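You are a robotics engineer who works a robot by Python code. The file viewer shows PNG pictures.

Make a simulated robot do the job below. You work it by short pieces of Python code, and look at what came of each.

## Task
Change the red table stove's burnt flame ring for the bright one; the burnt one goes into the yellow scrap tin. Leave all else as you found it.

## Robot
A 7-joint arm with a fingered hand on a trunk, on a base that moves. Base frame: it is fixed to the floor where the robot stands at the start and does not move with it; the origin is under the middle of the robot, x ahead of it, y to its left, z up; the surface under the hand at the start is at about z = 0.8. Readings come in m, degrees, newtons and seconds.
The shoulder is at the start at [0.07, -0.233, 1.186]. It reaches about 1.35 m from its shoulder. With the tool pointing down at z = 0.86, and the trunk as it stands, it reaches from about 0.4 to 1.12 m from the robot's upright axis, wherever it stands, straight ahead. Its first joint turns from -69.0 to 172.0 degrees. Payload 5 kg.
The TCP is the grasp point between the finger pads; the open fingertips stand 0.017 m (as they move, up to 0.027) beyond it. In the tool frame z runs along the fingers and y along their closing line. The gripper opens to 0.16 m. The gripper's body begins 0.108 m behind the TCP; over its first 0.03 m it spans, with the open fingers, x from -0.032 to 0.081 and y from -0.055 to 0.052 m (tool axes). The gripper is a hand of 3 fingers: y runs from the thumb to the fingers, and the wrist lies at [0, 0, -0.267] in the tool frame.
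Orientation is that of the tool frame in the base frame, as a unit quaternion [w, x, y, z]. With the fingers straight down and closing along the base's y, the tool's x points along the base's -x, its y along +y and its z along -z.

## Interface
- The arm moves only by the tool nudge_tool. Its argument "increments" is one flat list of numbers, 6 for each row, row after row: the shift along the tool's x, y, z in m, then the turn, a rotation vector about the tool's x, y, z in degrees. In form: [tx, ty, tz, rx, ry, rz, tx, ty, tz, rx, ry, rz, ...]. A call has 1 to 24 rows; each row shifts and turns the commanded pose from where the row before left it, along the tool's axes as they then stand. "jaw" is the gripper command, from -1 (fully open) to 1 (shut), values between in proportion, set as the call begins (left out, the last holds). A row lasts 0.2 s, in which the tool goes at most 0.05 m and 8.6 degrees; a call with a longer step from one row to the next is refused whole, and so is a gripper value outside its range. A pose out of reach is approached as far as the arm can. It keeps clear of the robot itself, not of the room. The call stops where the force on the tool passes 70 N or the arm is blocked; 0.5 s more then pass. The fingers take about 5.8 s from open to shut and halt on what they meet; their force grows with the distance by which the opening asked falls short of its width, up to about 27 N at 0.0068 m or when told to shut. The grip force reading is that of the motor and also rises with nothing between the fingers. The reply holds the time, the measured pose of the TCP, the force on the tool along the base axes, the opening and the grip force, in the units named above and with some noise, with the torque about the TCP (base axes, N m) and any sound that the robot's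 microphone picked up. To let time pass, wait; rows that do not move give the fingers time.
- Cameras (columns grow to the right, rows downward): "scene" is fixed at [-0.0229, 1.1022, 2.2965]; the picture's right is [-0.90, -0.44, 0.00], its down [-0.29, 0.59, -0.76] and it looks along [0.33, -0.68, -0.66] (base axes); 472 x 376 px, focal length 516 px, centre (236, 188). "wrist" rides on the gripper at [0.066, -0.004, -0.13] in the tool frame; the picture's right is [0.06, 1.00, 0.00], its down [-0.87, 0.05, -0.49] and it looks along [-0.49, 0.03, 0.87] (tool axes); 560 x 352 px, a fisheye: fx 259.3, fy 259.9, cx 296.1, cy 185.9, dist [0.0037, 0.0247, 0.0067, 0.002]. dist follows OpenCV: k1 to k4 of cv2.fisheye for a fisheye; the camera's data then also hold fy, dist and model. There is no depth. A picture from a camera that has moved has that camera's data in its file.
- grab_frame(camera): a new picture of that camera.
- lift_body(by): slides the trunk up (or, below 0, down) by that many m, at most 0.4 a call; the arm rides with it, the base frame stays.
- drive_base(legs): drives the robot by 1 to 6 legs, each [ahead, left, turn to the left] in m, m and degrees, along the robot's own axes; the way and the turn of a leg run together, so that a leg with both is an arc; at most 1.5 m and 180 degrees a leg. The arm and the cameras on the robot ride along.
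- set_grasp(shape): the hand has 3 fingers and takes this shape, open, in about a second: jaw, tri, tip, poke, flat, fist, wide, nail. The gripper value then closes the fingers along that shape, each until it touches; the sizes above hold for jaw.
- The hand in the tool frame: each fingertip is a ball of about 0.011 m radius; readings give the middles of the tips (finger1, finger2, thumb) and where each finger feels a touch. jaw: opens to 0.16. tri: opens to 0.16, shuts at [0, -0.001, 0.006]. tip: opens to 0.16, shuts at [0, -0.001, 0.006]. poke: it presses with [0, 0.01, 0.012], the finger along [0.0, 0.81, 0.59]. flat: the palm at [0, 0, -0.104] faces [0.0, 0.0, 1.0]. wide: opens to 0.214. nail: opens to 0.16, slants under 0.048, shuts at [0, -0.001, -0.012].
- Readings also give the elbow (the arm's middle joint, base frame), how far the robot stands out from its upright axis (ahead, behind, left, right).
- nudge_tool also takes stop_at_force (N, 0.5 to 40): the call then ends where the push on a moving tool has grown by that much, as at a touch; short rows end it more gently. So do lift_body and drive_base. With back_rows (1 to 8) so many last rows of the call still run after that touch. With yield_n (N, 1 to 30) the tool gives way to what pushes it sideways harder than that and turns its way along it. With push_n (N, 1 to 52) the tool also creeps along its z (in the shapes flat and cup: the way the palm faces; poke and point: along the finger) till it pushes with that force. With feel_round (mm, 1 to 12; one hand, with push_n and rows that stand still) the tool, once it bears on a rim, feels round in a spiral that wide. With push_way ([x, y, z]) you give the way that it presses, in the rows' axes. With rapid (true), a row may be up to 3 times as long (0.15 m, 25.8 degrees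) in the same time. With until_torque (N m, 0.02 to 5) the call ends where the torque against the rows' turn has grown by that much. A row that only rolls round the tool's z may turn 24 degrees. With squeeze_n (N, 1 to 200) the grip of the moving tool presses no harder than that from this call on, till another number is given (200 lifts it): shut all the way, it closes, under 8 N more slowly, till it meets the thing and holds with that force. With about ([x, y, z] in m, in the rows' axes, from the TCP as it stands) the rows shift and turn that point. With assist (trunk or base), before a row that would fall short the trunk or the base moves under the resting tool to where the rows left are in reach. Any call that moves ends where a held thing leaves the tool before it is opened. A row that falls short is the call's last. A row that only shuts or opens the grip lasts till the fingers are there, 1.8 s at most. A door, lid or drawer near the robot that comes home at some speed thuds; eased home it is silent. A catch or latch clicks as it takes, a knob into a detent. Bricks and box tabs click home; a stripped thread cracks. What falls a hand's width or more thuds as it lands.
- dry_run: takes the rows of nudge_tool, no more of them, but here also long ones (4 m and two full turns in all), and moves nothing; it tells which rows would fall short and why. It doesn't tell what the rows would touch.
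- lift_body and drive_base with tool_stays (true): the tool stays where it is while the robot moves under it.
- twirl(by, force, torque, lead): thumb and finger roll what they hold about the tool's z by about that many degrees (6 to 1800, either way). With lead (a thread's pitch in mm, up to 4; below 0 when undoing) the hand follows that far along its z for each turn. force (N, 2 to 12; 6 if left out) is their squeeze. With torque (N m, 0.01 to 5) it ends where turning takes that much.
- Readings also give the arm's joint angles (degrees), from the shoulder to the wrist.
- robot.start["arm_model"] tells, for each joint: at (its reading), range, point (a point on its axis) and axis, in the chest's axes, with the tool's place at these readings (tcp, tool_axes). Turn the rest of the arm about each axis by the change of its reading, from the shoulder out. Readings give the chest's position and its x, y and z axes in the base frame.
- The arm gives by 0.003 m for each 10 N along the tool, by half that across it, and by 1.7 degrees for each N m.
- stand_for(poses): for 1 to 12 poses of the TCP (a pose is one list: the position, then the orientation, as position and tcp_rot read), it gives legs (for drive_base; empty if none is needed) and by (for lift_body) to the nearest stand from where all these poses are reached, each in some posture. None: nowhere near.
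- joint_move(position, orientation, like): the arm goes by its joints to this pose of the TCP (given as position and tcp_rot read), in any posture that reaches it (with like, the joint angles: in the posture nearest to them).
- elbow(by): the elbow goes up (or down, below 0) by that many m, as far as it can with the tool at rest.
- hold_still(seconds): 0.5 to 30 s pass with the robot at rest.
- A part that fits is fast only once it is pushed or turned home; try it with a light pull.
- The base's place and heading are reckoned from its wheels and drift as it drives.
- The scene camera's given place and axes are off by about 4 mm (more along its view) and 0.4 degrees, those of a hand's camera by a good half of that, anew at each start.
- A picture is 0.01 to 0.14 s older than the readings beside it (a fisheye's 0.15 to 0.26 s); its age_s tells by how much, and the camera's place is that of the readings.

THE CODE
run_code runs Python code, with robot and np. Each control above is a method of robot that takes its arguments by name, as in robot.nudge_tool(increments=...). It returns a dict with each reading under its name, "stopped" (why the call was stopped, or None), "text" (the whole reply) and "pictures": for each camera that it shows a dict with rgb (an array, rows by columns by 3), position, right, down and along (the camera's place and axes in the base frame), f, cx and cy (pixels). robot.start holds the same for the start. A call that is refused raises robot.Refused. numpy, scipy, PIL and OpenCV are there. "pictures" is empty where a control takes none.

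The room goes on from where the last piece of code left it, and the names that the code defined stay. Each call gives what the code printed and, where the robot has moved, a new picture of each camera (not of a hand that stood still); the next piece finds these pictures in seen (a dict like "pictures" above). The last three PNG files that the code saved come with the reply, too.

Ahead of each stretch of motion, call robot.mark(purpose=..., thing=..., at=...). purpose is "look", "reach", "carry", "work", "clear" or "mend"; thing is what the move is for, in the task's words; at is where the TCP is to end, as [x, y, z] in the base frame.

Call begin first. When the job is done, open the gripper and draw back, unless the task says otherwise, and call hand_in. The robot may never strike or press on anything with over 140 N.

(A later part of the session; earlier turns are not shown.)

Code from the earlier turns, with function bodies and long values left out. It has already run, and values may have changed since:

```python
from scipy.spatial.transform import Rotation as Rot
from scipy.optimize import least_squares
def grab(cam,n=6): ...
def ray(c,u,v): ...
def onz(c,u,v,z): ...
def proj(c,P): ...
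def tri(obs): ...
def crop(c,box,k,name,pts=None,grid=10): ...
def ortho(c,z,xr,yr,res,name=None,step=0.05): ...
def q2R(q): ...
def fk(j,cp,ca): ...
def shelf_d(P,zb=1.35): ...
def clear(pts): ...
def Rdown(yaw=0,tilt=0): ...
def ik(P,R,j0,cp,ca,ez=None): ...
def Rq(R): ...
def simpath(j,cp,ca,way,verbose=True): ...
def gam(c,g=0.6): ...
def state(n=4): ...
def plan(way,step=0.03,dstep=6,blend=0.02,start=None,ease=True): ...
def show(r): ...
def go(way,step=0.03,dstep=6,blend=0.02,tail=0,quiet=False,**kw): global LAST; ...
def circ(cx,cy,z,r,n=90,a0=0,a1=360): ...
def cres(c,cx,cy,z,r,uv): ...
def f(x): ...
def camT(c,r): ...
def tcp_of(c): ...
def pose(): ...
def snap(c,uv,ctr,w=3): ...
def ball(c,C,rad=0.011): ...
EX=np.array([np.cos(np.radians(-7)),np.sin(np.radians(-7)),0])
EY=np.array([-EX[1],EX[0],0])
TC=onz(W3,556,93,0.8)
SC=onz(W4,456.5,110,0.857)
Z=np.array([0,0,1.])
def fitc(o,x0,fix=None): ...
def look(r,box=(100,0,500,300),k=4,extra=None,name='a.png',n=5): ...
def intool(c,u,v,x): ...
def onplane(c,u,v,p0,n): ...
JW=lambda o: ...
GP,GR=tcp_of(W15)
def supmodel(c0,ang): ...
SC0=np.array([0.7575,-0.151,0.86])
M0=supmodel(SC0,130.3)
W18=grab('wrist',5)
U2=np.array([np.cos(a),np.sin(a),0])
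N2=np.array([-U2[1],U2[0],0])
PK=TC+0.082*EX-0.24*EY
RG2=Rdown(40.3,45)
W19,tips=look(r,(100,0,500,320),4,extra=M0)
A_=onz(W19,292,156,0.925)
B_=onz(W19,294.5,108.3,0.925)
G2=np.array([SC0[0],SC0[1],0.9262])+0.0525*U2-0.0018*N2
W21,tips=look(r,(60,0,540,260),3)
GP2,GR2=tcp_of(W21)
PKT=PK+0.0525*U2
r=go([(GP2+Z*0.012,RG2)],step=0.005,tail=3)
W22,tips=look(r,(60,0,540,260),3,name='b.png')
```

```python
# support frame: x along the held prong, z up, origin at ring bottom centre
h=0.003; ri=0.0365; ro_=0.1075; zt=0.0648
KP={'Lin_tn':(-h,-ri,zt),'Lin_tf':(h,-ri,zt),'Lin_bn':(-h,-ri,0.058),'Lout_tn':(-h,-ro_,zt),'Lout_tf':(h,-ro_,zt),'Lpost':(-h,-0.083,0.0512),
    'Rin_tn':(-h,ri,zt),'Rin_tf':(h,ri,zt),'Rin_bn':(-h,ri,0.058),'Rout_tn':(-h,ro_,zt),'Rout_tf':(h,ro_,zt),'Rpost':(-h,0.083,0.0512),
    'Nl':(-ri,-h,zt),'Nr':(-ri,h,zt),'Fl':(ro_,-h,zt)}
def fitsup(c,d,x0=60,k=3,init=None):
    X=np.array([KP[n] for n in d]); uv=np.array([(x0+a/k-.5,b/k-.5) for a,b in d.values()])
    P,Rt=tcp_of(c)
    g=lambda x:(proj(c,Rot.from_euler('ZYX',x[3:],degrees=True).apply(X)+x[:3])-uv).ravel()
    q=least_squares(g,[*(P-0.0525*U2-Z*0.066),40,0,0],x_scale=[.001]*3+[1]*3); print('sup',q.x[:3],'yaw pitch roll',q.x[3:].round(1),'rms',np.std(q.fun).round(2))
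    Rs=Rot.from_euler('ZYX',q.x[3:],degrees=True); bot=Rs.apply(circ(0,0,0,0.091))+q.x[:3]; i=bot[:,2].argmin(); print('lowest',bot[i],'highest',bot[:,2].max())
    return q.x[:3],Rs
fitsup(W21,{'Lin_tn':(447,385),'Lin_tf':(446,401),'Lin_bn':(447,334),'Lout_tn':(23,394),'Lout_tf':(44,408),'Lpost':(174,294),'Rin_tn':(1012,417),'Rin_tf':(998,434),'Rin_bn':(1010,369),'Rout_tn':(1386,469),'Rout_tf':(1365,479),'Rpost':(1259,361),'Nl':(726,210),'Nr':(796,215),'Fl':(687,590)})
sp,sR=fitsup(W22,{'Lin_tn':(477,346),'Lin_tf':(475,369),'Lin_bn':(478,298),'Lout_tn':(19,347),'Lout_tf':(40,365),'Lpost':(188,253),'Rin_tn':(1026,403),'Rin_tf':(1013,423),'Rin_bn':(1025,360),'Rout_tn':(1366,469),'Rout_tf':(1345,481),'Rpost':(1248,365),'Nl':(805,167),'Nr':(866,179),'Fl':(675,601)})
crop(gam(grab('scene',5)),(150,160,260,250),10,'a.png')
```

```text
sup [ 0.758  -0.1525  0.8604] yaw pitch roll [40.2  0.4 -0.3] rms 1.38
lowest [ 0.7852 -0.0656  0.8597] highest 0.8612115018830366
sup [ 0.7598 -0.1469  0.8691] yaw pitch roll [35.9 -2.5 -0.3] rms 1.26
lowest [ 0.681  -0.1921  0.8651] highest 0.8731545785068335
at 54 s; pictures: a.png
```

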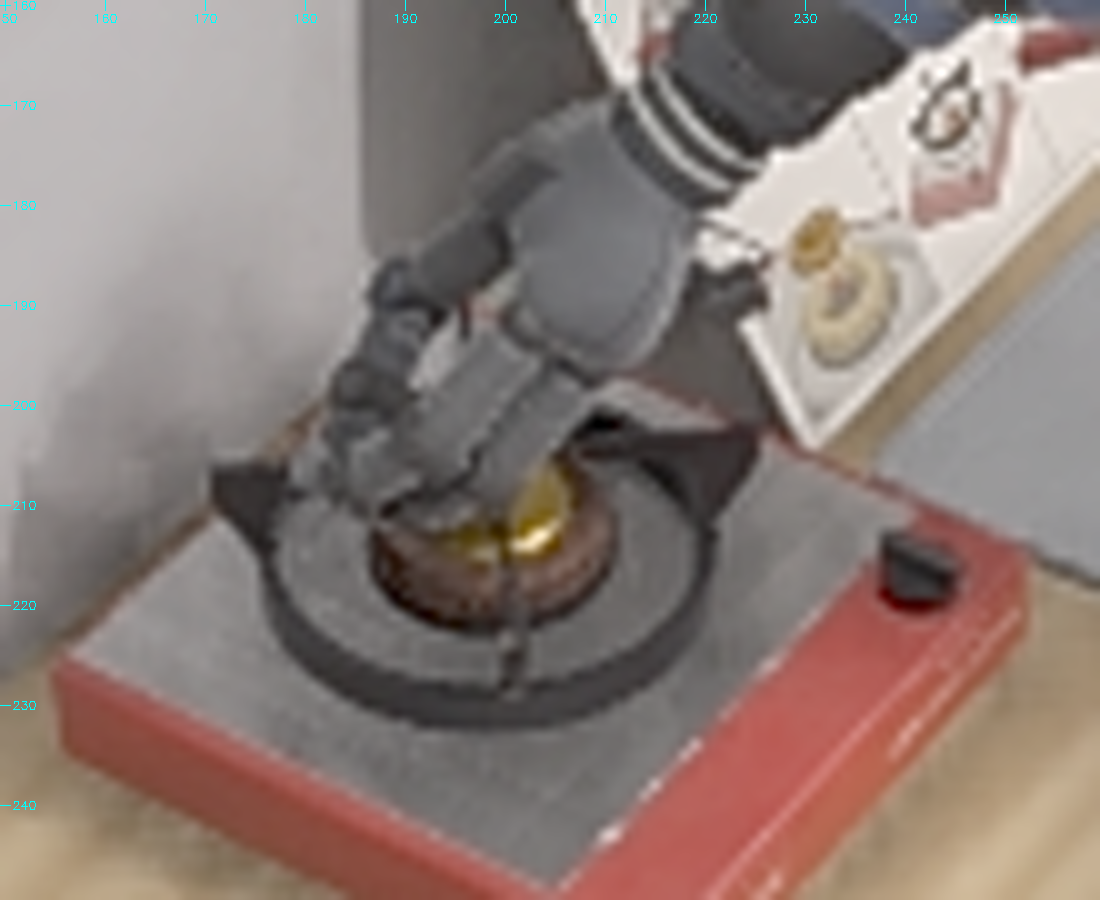

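```python
r=go([(GP2+Z*0.035-0.002*N2,RG2)],step=0.008,tail=2)
W23,tips=look(r,(60,0,540,260),3,name='b.png')
```

```text
clock: 55.8
position: [0.7987, -0.1181, 0.9606]
tcp_rot: [0.358, -0.318, 0.868, 0.131]
wrist_force: [0.2, -0.6, -5.7]
mean force: [-0.2, -0.1, -5.74]
moment: [0.11, -0.29, -0.01]
opening: 0.0016
grip_force: 27.1
shape: wide
fingertips: [[0.0143, 0.0091, 0.0054], [-0.0149, 0.0089, 0.0054], [0.0, -0.0109, 0.0044]]
touch: [[0.0112, 0.0061, 0.0001], [-0.0146, 0.0014, 0.0052], [-0.0014, -0.0034, 0.0042]]
joint angles: [-7.4, 103.0, 11.0, 105.9, -43.5, 24.4, -6.1]
elbow: [0.1671, -0.3389, 1.2158]
joints allow a turn about the tool's z of: [180.0, -180.0]
robot x, y, heading: [0.0389, 0.4402, 0.5]
chest position: [0.0421, 0.4301, 1.0857]
shelf {'elb': 0.394, 'fore': 0.087, 'ball': 0.087} stopped None
tcp [ 0.7982 -0.12    0.9605] [ 15.74 -43.02  38.2 ]
[[ 0.7875 -0.1171  0.9466]
 [ 0.8034 -0.1039  0.9672]
 [ 0.8077 -0.1263  0.9574]]
at 56 s; pictures: scene, wrist, b.png
```

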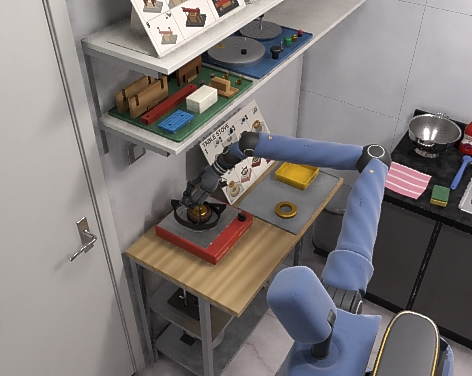

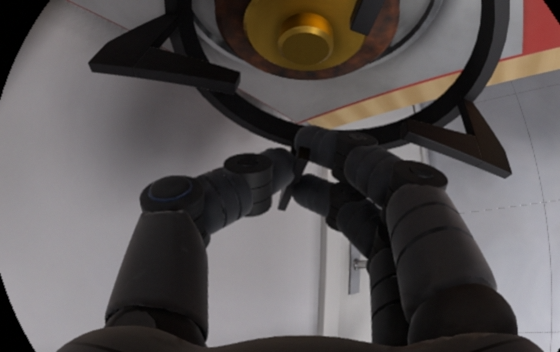

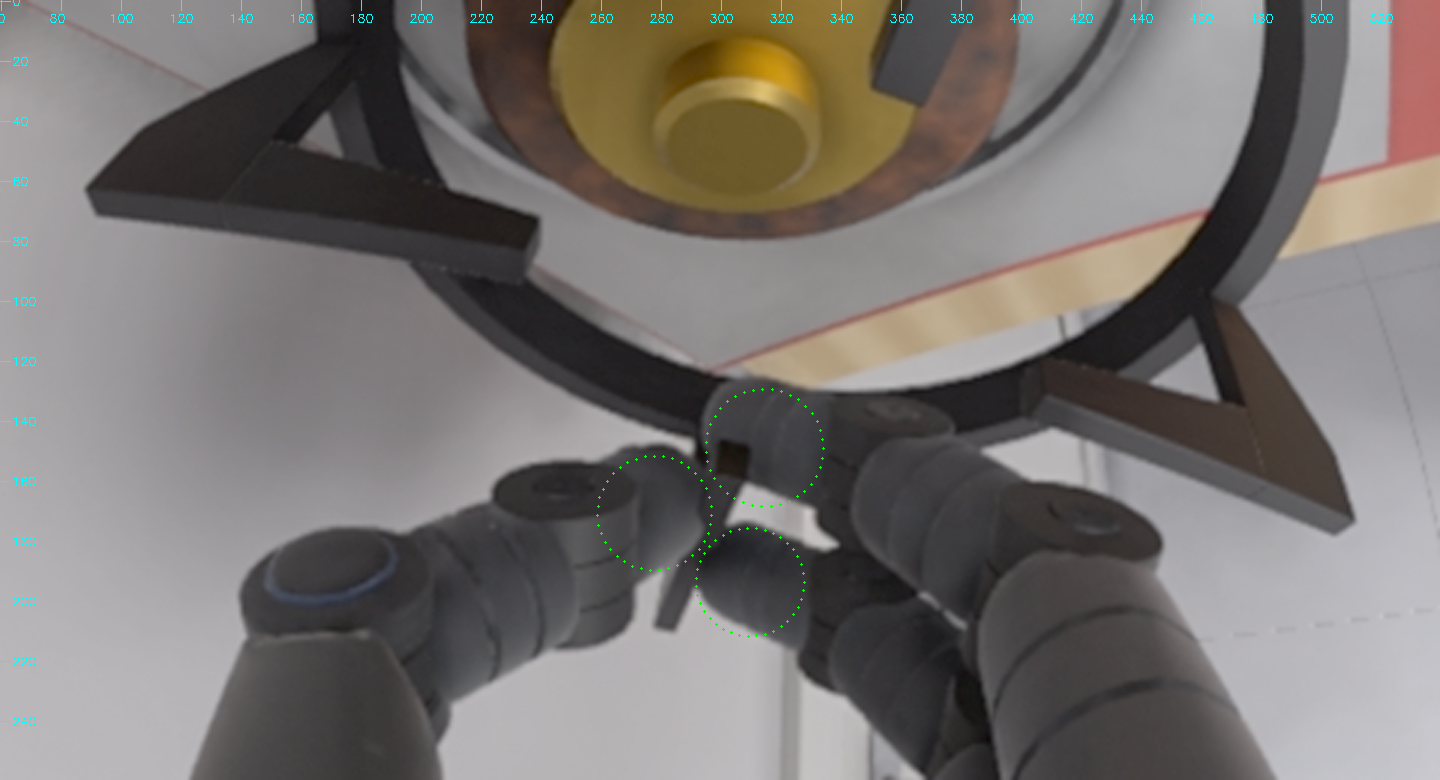

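```python
D23={'Lin_tn':(538,242),'Lin_tf':(522,283),'Lin_bn':(540,218),'Lout_tn':(86,190),'Lout_tf':(97,215),'Lpost':(272,140),'Rin_tn':(1042,393),'Rin_tf':(1024,414),'Rin_bn':(1043,359),'Rout_tn':(1356,520),'Rout_tf':(1336,534),'Rpost':(1248,406),'Nl':(875,90),'Nr':(921,107),'Fl':(654,627)}
sp,sR=fitsup(W23,D23)
r=robot.hold_still(seconds=0.5); LAST=r; print(r['mean force'],r['moment'],r['touch'])
W24=grab('wrist',5)
crop(gam(W24),(60,0,540,260),3,'b.png',pts=sR.apply(np.array(list(KP.values())))+sp,grid=20)
crop(gam(grab('scene',5)),(150,160,260,250),10,'a.png')
```

```text
sup [ 0.7593 -0.1328  0.8865] yaw pitch roll [ 31.1 -11.2   8.1] rms 1.48
lowest [ 0.7238 -0.2137  0.8648] highest 0.9082586629956878
[-0.15, 0.02, -6.22] [0.08, -0.26, -0.02] [[0.0105, 0.0058, 0.0002], [-0.014, 0.0012, 0.0045], [-0.0029, -0.0026, 0.0042]]
at 56 s; pictures: scene, wrist, b.png, a.png
```

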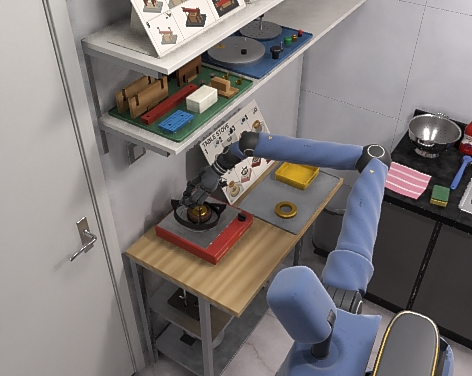

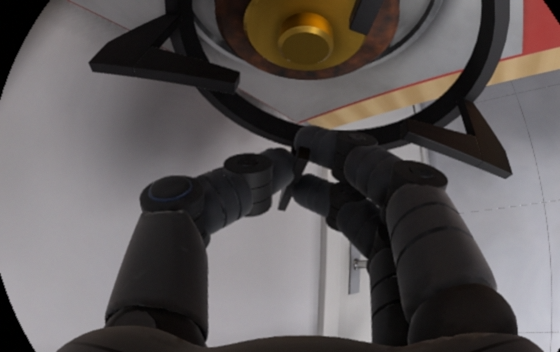

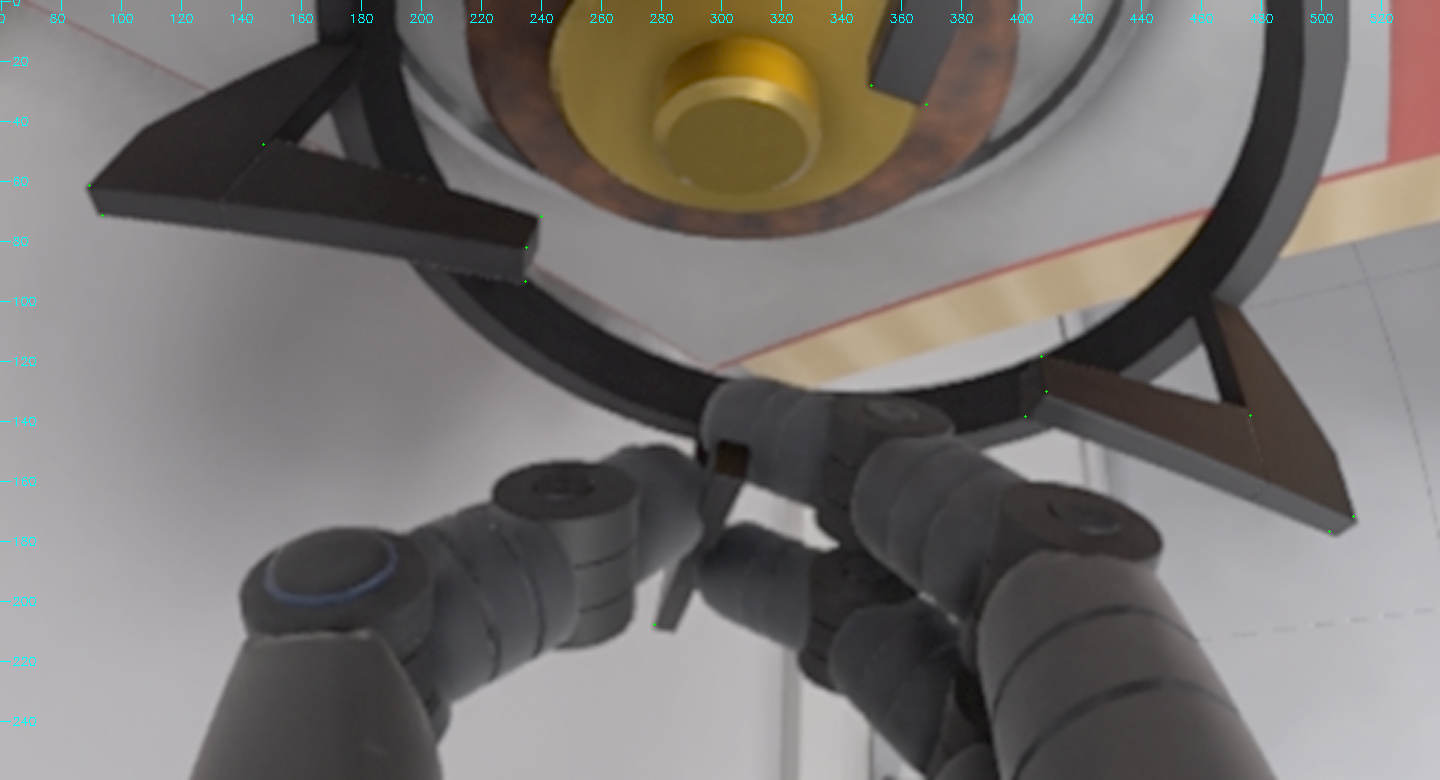

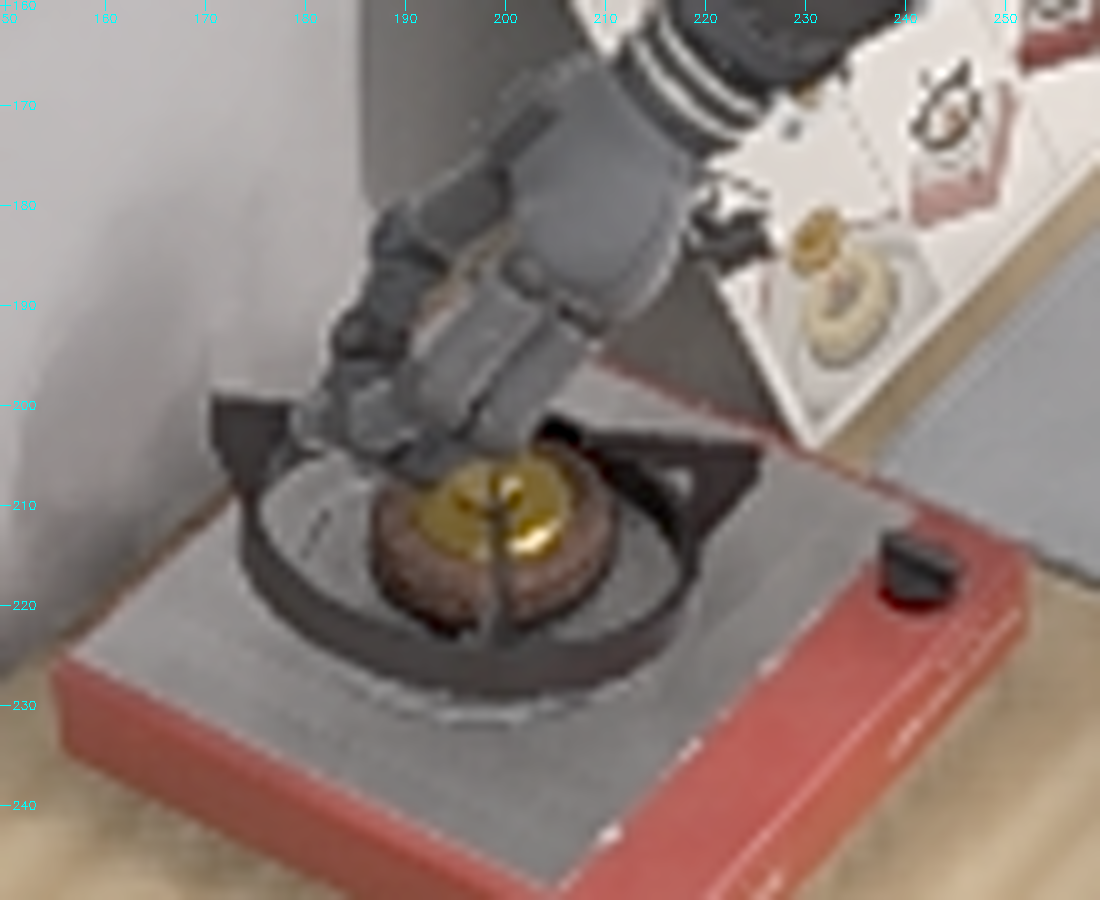

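```python
P,Rt=tcp_of(W23); KT=Rt.inv().apply(sR.apply(np.array(list(KP.values())))+sp-P); sp_t=Rt.inv().apply(sp-P); sR_t=Rt.inv()*sR
r=go([(GP2+Z*0.06-0.008*N2,RG2)],step=0.008,tail=2)
W25=grab('wrist',5); P,Rt=tcp_of(W25)
crop(gam(W25),(60,0,540,260),3,'b.png',pts=P+Rt.apply(KT),grid=20)
```

```text
clock: 57.8
position: [0.8046, -0.1248, 0.9839]
tcp_rot: [0.358, -0.318, 0.868, 0.131]
wrist_force: [-0.5, 0.9, -6.6]
mean force: [-0.32, -0.14, -6.18]
moment: [0.08, -0.26, -0.01]
opening: 0.0013
grip_force: 26.9
shape: wide
fingertips: [[0.0143, 0.0091, 0.0054], [-0.0149, 0.0089, 0.0054], [0.0, -0.0109, 0.0044]]
touch: [[0.0115, 0.0063, -0.0002], [-0.0142, 0.0004, 0.0052], [-0.0026, -0.0028, 0.0039]]
joint angles: [-7.6, 104.9, 12.0, 104.5, -43.6, 26.5, -5.3]
elbow: [0.1701, -0.3349, 1.2319]
joints allow a turn about the tool's z of: [180.0, -200.0]
robot x, y, heading: [0.0389, 0.4402, 0.5]
chest position: [0.0422, 0.4301, 1.0857]
shelf {'elb': 0.387, 'fore': 0.064, 'ball': 0.064} stopped None
at 58 s; pictures: scene, wrist, b.png
```

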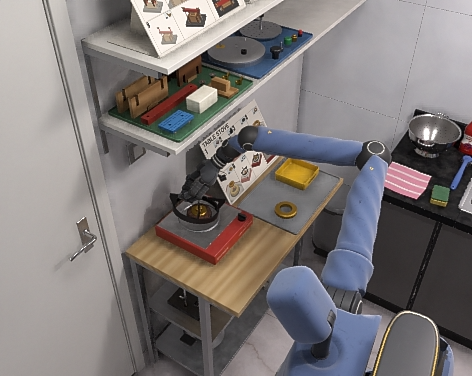

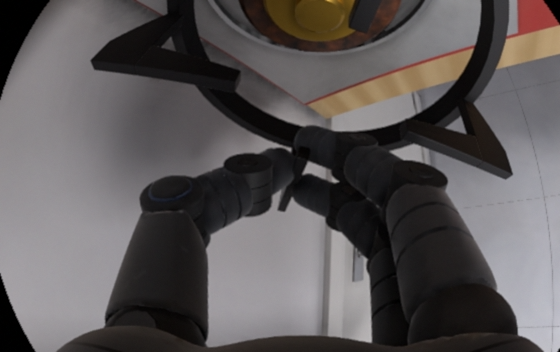

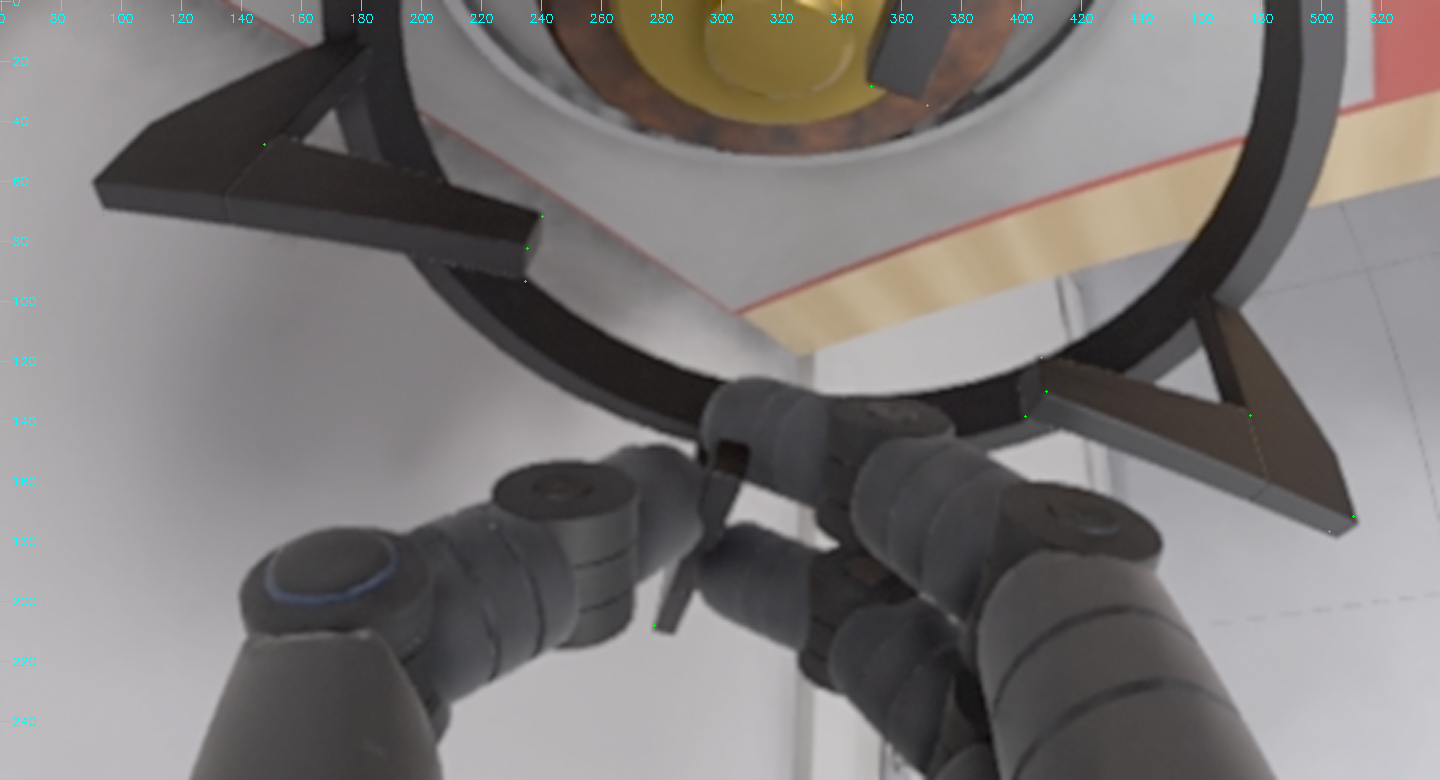

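```python
def dirv(a): return np.array([np.cos(np.radians(a)),np.sin(np.radians(a)),0])
PK=TC+0.078*EX-0.22*EY; PK[2]=0
PKT=PK+0.0525*dirv(31)+Z*0.866; TD=PKT-0.016*dirv(66); TD[2]=0.896
print(PK,PKT,TD)
robot.mark(purpose="carry",thing="pan support",at=[float(v) for v in PKT])
P,Rt=pose()
def plan2(way,n,blend=0.03):
    # smooth speed profile over n rows
    P0,Ra=pose(); fine=plan(way,step=0.001,dstep=0.2,blend=blend,start=(P0,Ra),ease=False)
    Ps=[P0];Rs=[Ra]
    for w in fine: Ps.append(Ps[-1]+Rs[-1].apply(w[:3])); Rs.append(Rs[-1]*Rot.from_rotvec(w[3:],degrees=True))
    t=(np.arange(n)+.5)/n; w=np.minimum(1,np.minimum(t,1-t)/0.25); s=np.r_[0,np.cumsum(w)]/w.sum(); idx=np.round(s*len(fine)).astype(int)
    return np.array([[*Rs[a].inv().apply(Ps[b]-Ps[a]),*(Rs[a].inv()*Rs[b]).as_rotvec(degrees=True)] for a,b in zip(idx[:-1],idx[1:])])
def go2(way,n,blend=0.03,quiet=False,**kw):
    global LAST
    rows=plan2(way,n,blend); inc=[float(x) for x in rows.ravel()]
    t=robot.dry_run(increments=inc)['text']; assert t.startswith('every row'),t
    r=robot.nudge_tool(increments=inc,**kw); LAST=r
    if not quiet or r['stopped']: show(r)
    return r
r=go2([(np.array([P[0]-0.008,P[1],1.003]),RG2),(np.array([TD[0],TD[1],0.995]),RG2),(TD+Z*0.035,RG2)],20)
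W26=grab('wrist',5); P,Rt=tcp_of(W26)
crop(gam(W26),(60,0,540,260),3,'b.png',pts=P+Rt.apply(KT),grid=20)
crop(gam(grab('scene',5)),(170,170,320,300),8,'a.png')
```

```text
[ 0.4885 -0.0858  0.    ] [ 0.5335 -0.0588  0.866 ] [ 0.527  -0.0734  0.896 ]
clock: 62.5
position: [0.5252, -0.0737, 0.9314]
tcp_rot: [0.357, -0.319, 0.868, 0.136]
wrist_force: [-0.8, 0.7, -6.8]
moment: [0.1, -0.26, 0.03]
opening: 0.001
grip_force: 27.3
shape: wide
fingertips: [[0.0147, 0.0077, 0.0059], [-0.0154, 0.0091, 0.0065], [0.0, -0.0109, 0.0044]]
touch: [[0.012, 0.0063, -0.0011], [-0.0139, 0.0025, 0.0065], [-0.0014, -0.002, 0.0027]]
joint angles: [-46.8, 67.2, 80.5, 134.5, -78.7, 20.6, -7.6]
elbow: [-0.0151, -0.3283, 0.9554]
joints allow a turn about the tool's z of: [180.0, -160.0]
robot x, y, heading: [0.0389, 0.4402, 0.5]
chest position: [0.0389, 0.432, 1.0846]
shelf {'elb': 0.675, 'fore': 0.297, 'ball': 0.297} stopped None
at 63 s; pictures: scene, wrist, b.png, a.png
```

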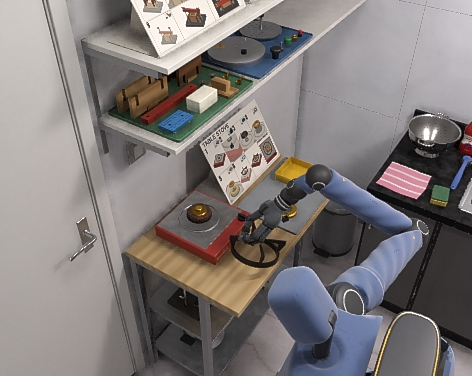

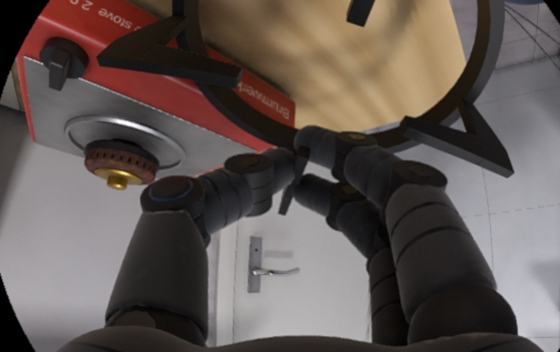

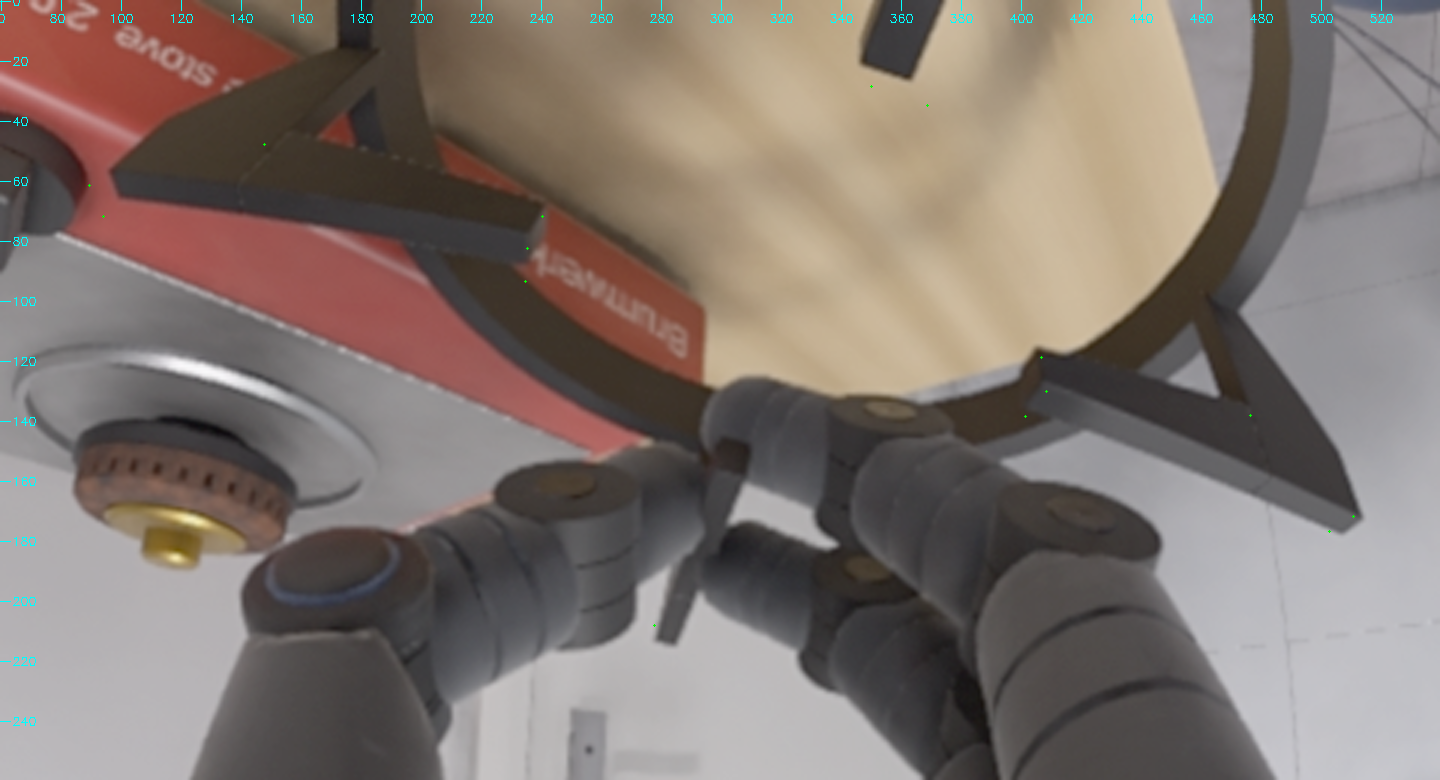

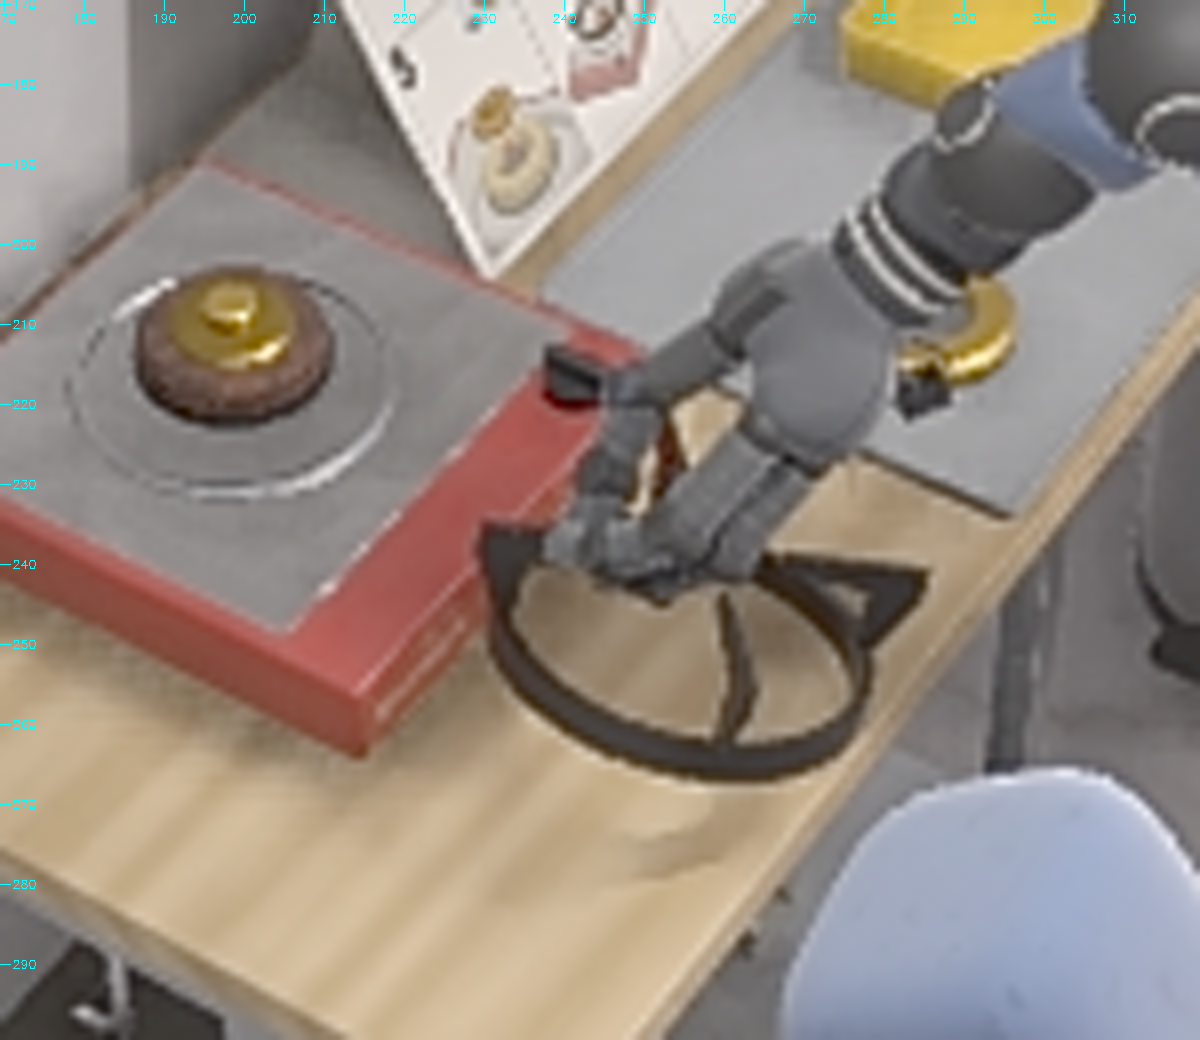

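```python
sp,sR=fitsup(W26,{'Lin_tn':(540,226),'Lin_tf':(524,264),'Lin_bn':(549,208),'Lout_tn':(110,172),'Lout_tf':(117,196),'Lpost':(288,131),'Rin_tn':(1043,380),'Rin_tf':(1024,402),'Rin_bn':(1038,347),'Rout_tn':(1363,518),'Rout_tf':(1344,533),'Rpost':(1246,401),'Nl':(860,62),'Nr':(911,80),'Fl':(655,641)})
MS=supmodel([0,0,0],0); Q=sR.apply(MS)+sp; print('gap to stove',-((Q-SC)@EX).max())
rows=plan([(TD+Z*0.006,RG2),(PKT-Z*0.004,RG2)],step=0.006,blend=0.004)
print(len(rows),robot.dry_run(increments=[float(x) for x in rows.ravel()])['text'])
if -((Q-SC)@EX).max()>0.006:
    r=go([(TD+Z*0.01,RG2)],step=0.01,quiet=True)
    r=go([(PKT-Z*0.004,RG2)],step=0.005,stop_at_force=9)
    W27=grab('wrist',5); P,Rt=tcp_of(W27); print(P)
    crop(gam(W27),(60,0,540,260),3,'b.png',grid=20)
    crop(gam(grab('scene',5)),(170,170,320,300),8,'a.png')
```

```text
sup [ 0.4886 -0.0815  0.8569] yaw pitch roll [ 31.6 -14.7  10.4] rms 1.44
lowest [ 0.4551 -0.1614  0.8288] highest 0.884913823689405
gap to stove 0.016304259318012874
14 every row is in reach
fingertips at the last pose, as now bent (base frame): [[0.524, -0.057, 0.847], [0.539, -0.043, 0.868], [0.543, -0.066, 0.859]]
clock: 66.4
position: [0.5345, -0.0583, 0.8625]
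tcp_rot: [0.358, -0.317, 0.869, 0.132]
wrist_force: [0.4, -0.3, -3.6]
moment: [-0.13, -0.07, 0.03]
opening: 0.001
grip_force: 27.1
shape: wide
fingertips: [[0.015, 0.0042, 0.0044], [-0.0151, 0.0097, 0.0075], [0.0007, -0.0098, 0.0029]]
touch: [[0.01, 0.0061, -0.0043], [-0.0141, 0.0032, 0.0061], [-0.0005, -0.0018, 0.0038]]
joint angles: [-48.5, 64.5, 71.6, 135.7, -72.2, 13.4, -11.0]
elbow: [-0.0351, -0.3162, 0.9369]
joints allow a turn about the tool's z of: [180.0, -160.0]
robot x, y, heading: [0.0389, 0.4402, 0.5]
chest position: [0.0388, 0.4322, 1.0844]
shelf {'elb': 0.702, 'fore': 0.324, 'ball': 0.324} stopped None
[ 0.5343 -0.0596  0.8628]
at 66 s; pictures: scene, wrist, b.png, a.png
```

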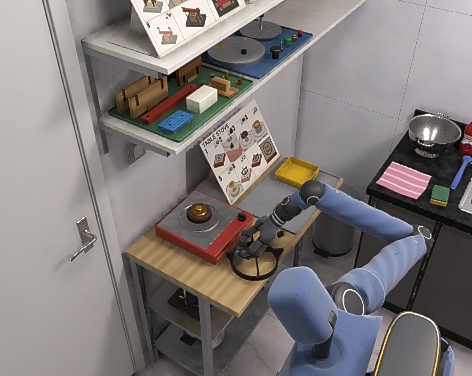

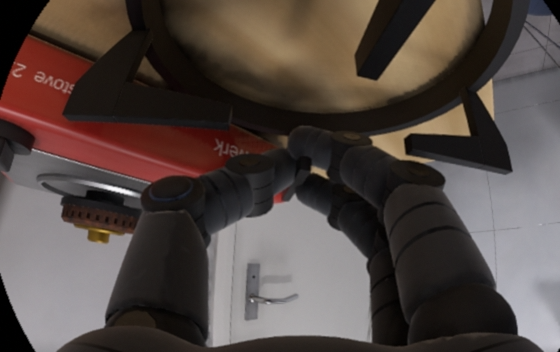

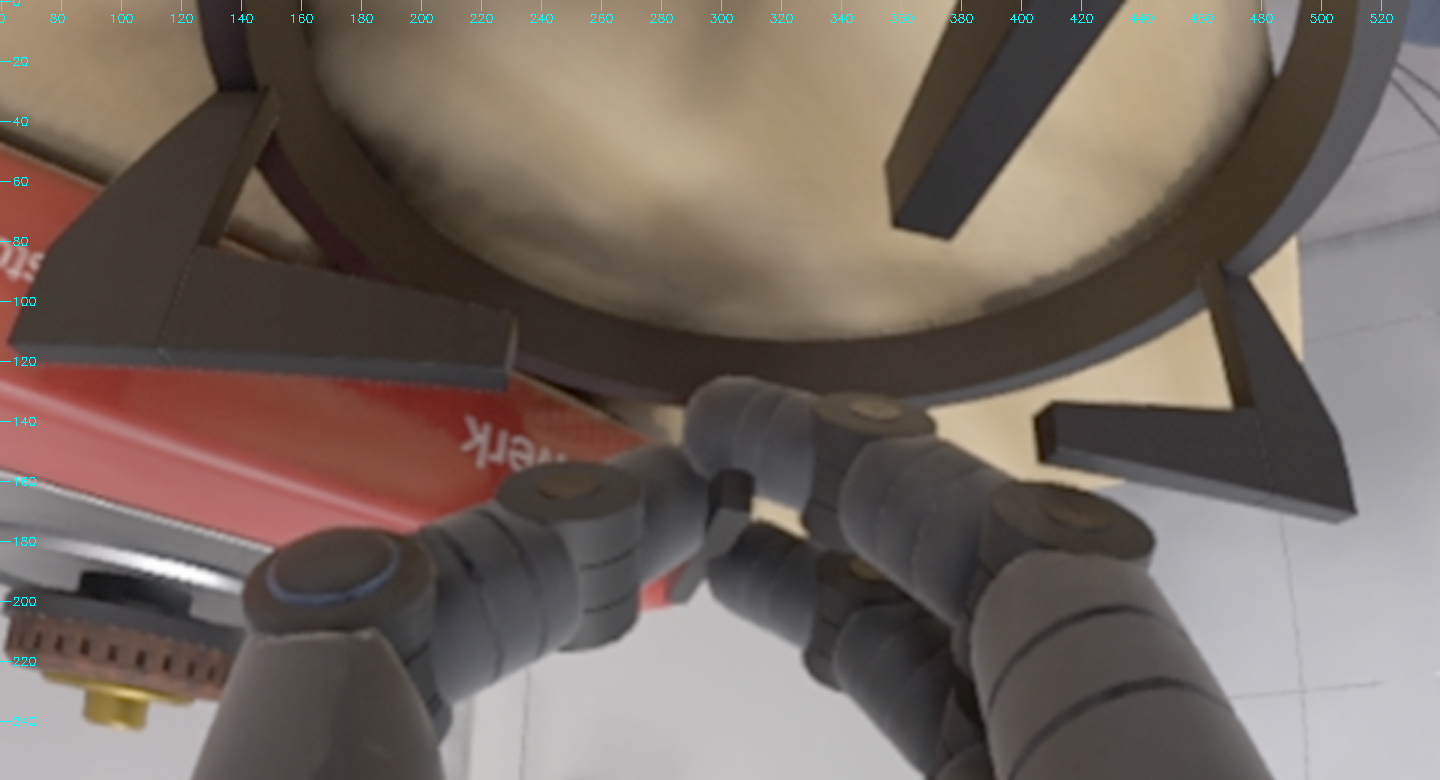

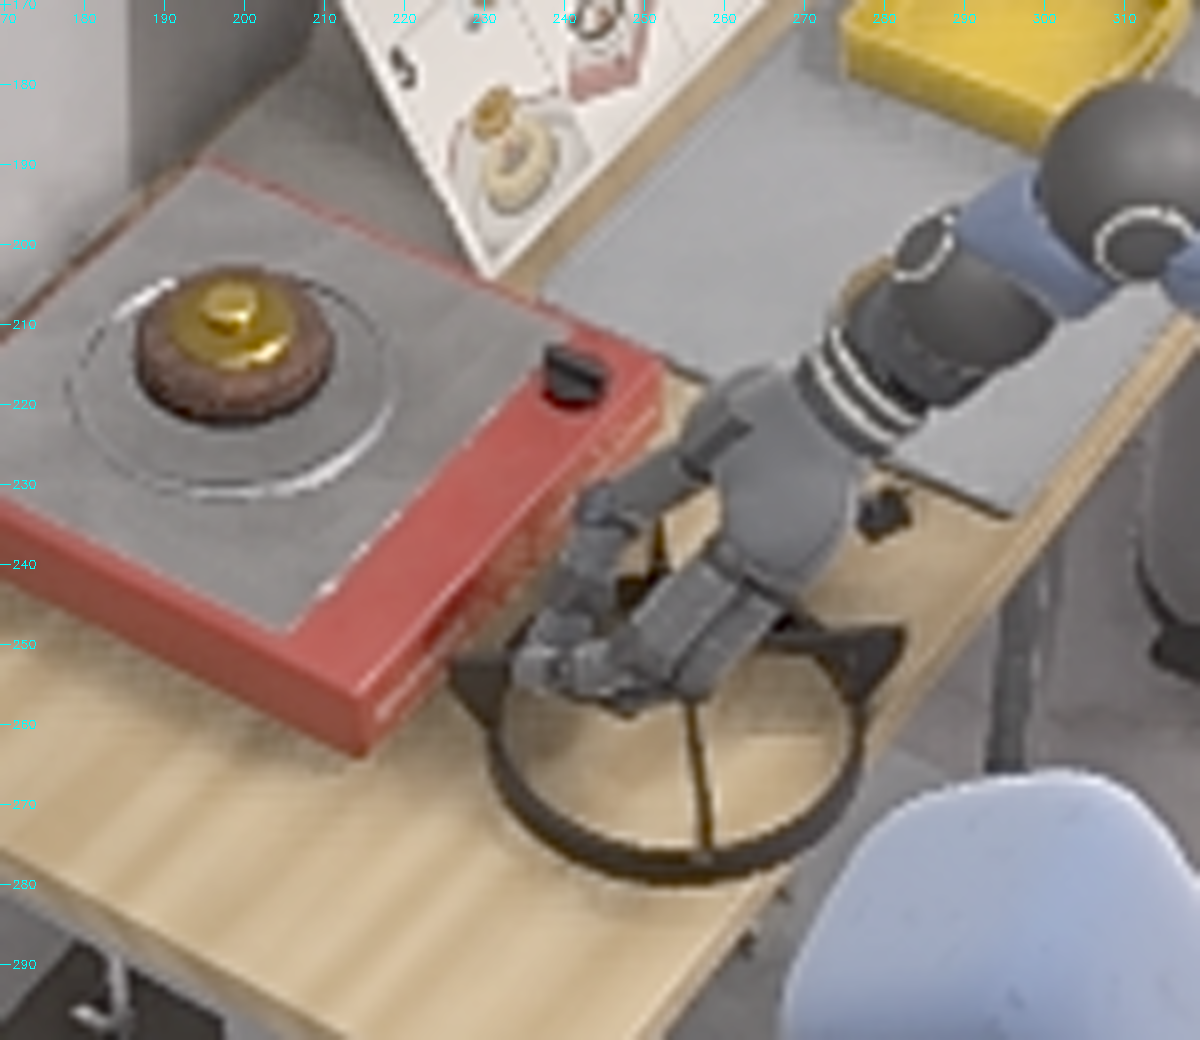

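```python
sp,sR=fitsup(W27,{'Lin_tn':(506,361),'Lin_tf':(506,389),'Lin_bn':(512,314),'Lout_tn':(8,343),'Lout_tf':(26,364),'Lpost':(194,246),'Rin_tn':(1055,445),'Rin_tf':(1037,463),'Rin_bn':(1053,402),'Rout_tn':(1358,513),'Rout_tf':(1337,523),'Rpost':(1253,409),'Nl':(893,225),'Nr':(951,241),'Fl':(668,601)})
r=robot.nudge_tool(increments=[float(x) for x in np.r_[RG2.inv().apply(-Z*0.002),0,0,0]]*4,stop_at_force=4); LAST=r; show(r)
```

```text
sup [ 0.4887 -0.0862  0.7996] yaw pitch roll [32.1 -0.3  0.3] rms 1.33
lowest [ 0.4772 -0.1765  0.7989] highest 0.8002663764269212
clock: 67.5
position: [0.5332, -0.0584, 0.8591]
tcp_rot: [0.357, -0.319, 0.868, 0.132]
wrist_force: [0.1, 1.4, -0.9]
moment: [-0.14, -0.15, 0.09]
opening: 0.0011
grip_force: 27.3
shape: wide
fingertips: [[0.015, 0.0042, 0.0044], [-0.0153, 0.0116, 0.0063], [0.0007, -0.0098, 0.0029]]
touch: [[0.0089, 0.0061, -0.0043], [-0.0139, 0.0034, 0.0057], [-0.0012, -0.0005, 0.0043]]
joint angles: [-48.4, 64.3, 71.5, 135.8, -72.2, 13.4, -11.2]
elbow: [-0.0342, -0.3158, 0.9365]
joints allow a turn about the tool's z of: [180.0, -160.0]
robot x, y, heading: [0.0389, 0.4402, 0.5]
chest position: [0.0387, 0.4324, 1.0844]
stopped in row 3: the force on the tool changed by as much as was asked; the commanded pose now lies on the row's line, as far along as the tool got
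shelf {'elb': 0.704, 'fore': 0.325, 'ball': 0.325} stopped stopped in row 3: the force on the tool changed by as much as was asked; the commanded pose now lies on the row's line, as far along as the tool got
at 67 s; pictures: scene, wrist
```

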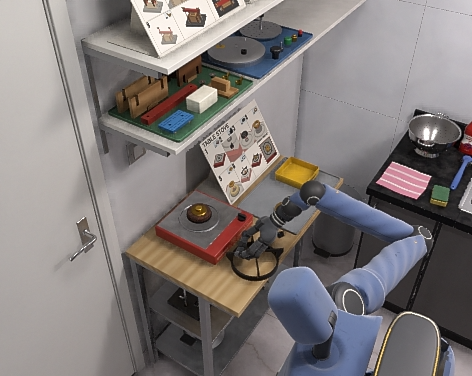

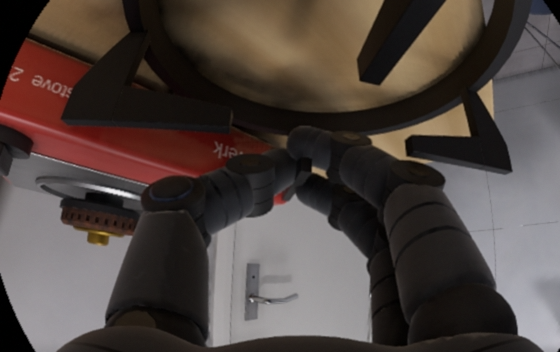

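```python
robot.mark(purpose="clear",thing="pan support",at=[0.533,-0.058,0.91])
r=robot.nudge_tool(increments=[0]*6,jaw=JW(0.04)); LAST=r; print(r['stopped'],r['opening'],r['wrist_force'],r.get('touch'))
W28=grab('wrist',5); crop(gam(W28),(60,0,540,260),3,'b.png',pts=sR.apply(np.array(list(KP.values())))+sp,grid=20)
P,Rt=pose()
robot.mark(purpose="reach",thing="burner cap on the flame ring",at=[0.759,-0.1515,0.917])
r=go2([(P+Z*0.065,RG2),(np.array([0.70,-0.143,0.935]),Rdown(-7,10))],16)
W29,tips=look(r,(160,100,440,330),5)
```

```text
None 0.042 [1.4, 0.6, 1.0] [[0.0255, 0.0572, -0.0344], None, None]
Traceback (most recent call last):
  File "code51", line 7, in <module>
    r=go2([(P+Z*0.065,RG2),(np.array([0.70,-0.143,0.935]),Rdown(-7,10))],16)
  File "code48", line 18, in go2
    t=robot.dry_run(increments=inc)['text']; assert t.startswith('every row'),t
                                                    ~~~~~~~~~~~~^^^^^^^^^^^^^
AssertionError: would fall short: row 10, 11, 12, 13, 14, 15 (row 10: joint 1, 5 at its end (1 is at the shoulder); short by 0.018 m and 6.0 degrees; another posture of the arm reaches the last pose; with assist the robot looks for a place from which the rows are in reach)
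fingertips at the last pose, as now bent (base frame): [[0.691, -0.107, 0.924], [0.72, -0.115, 0.931], [0.697, -0.174, 0.93]]
at 69 s; pictures: scene, wrist, b.png
```

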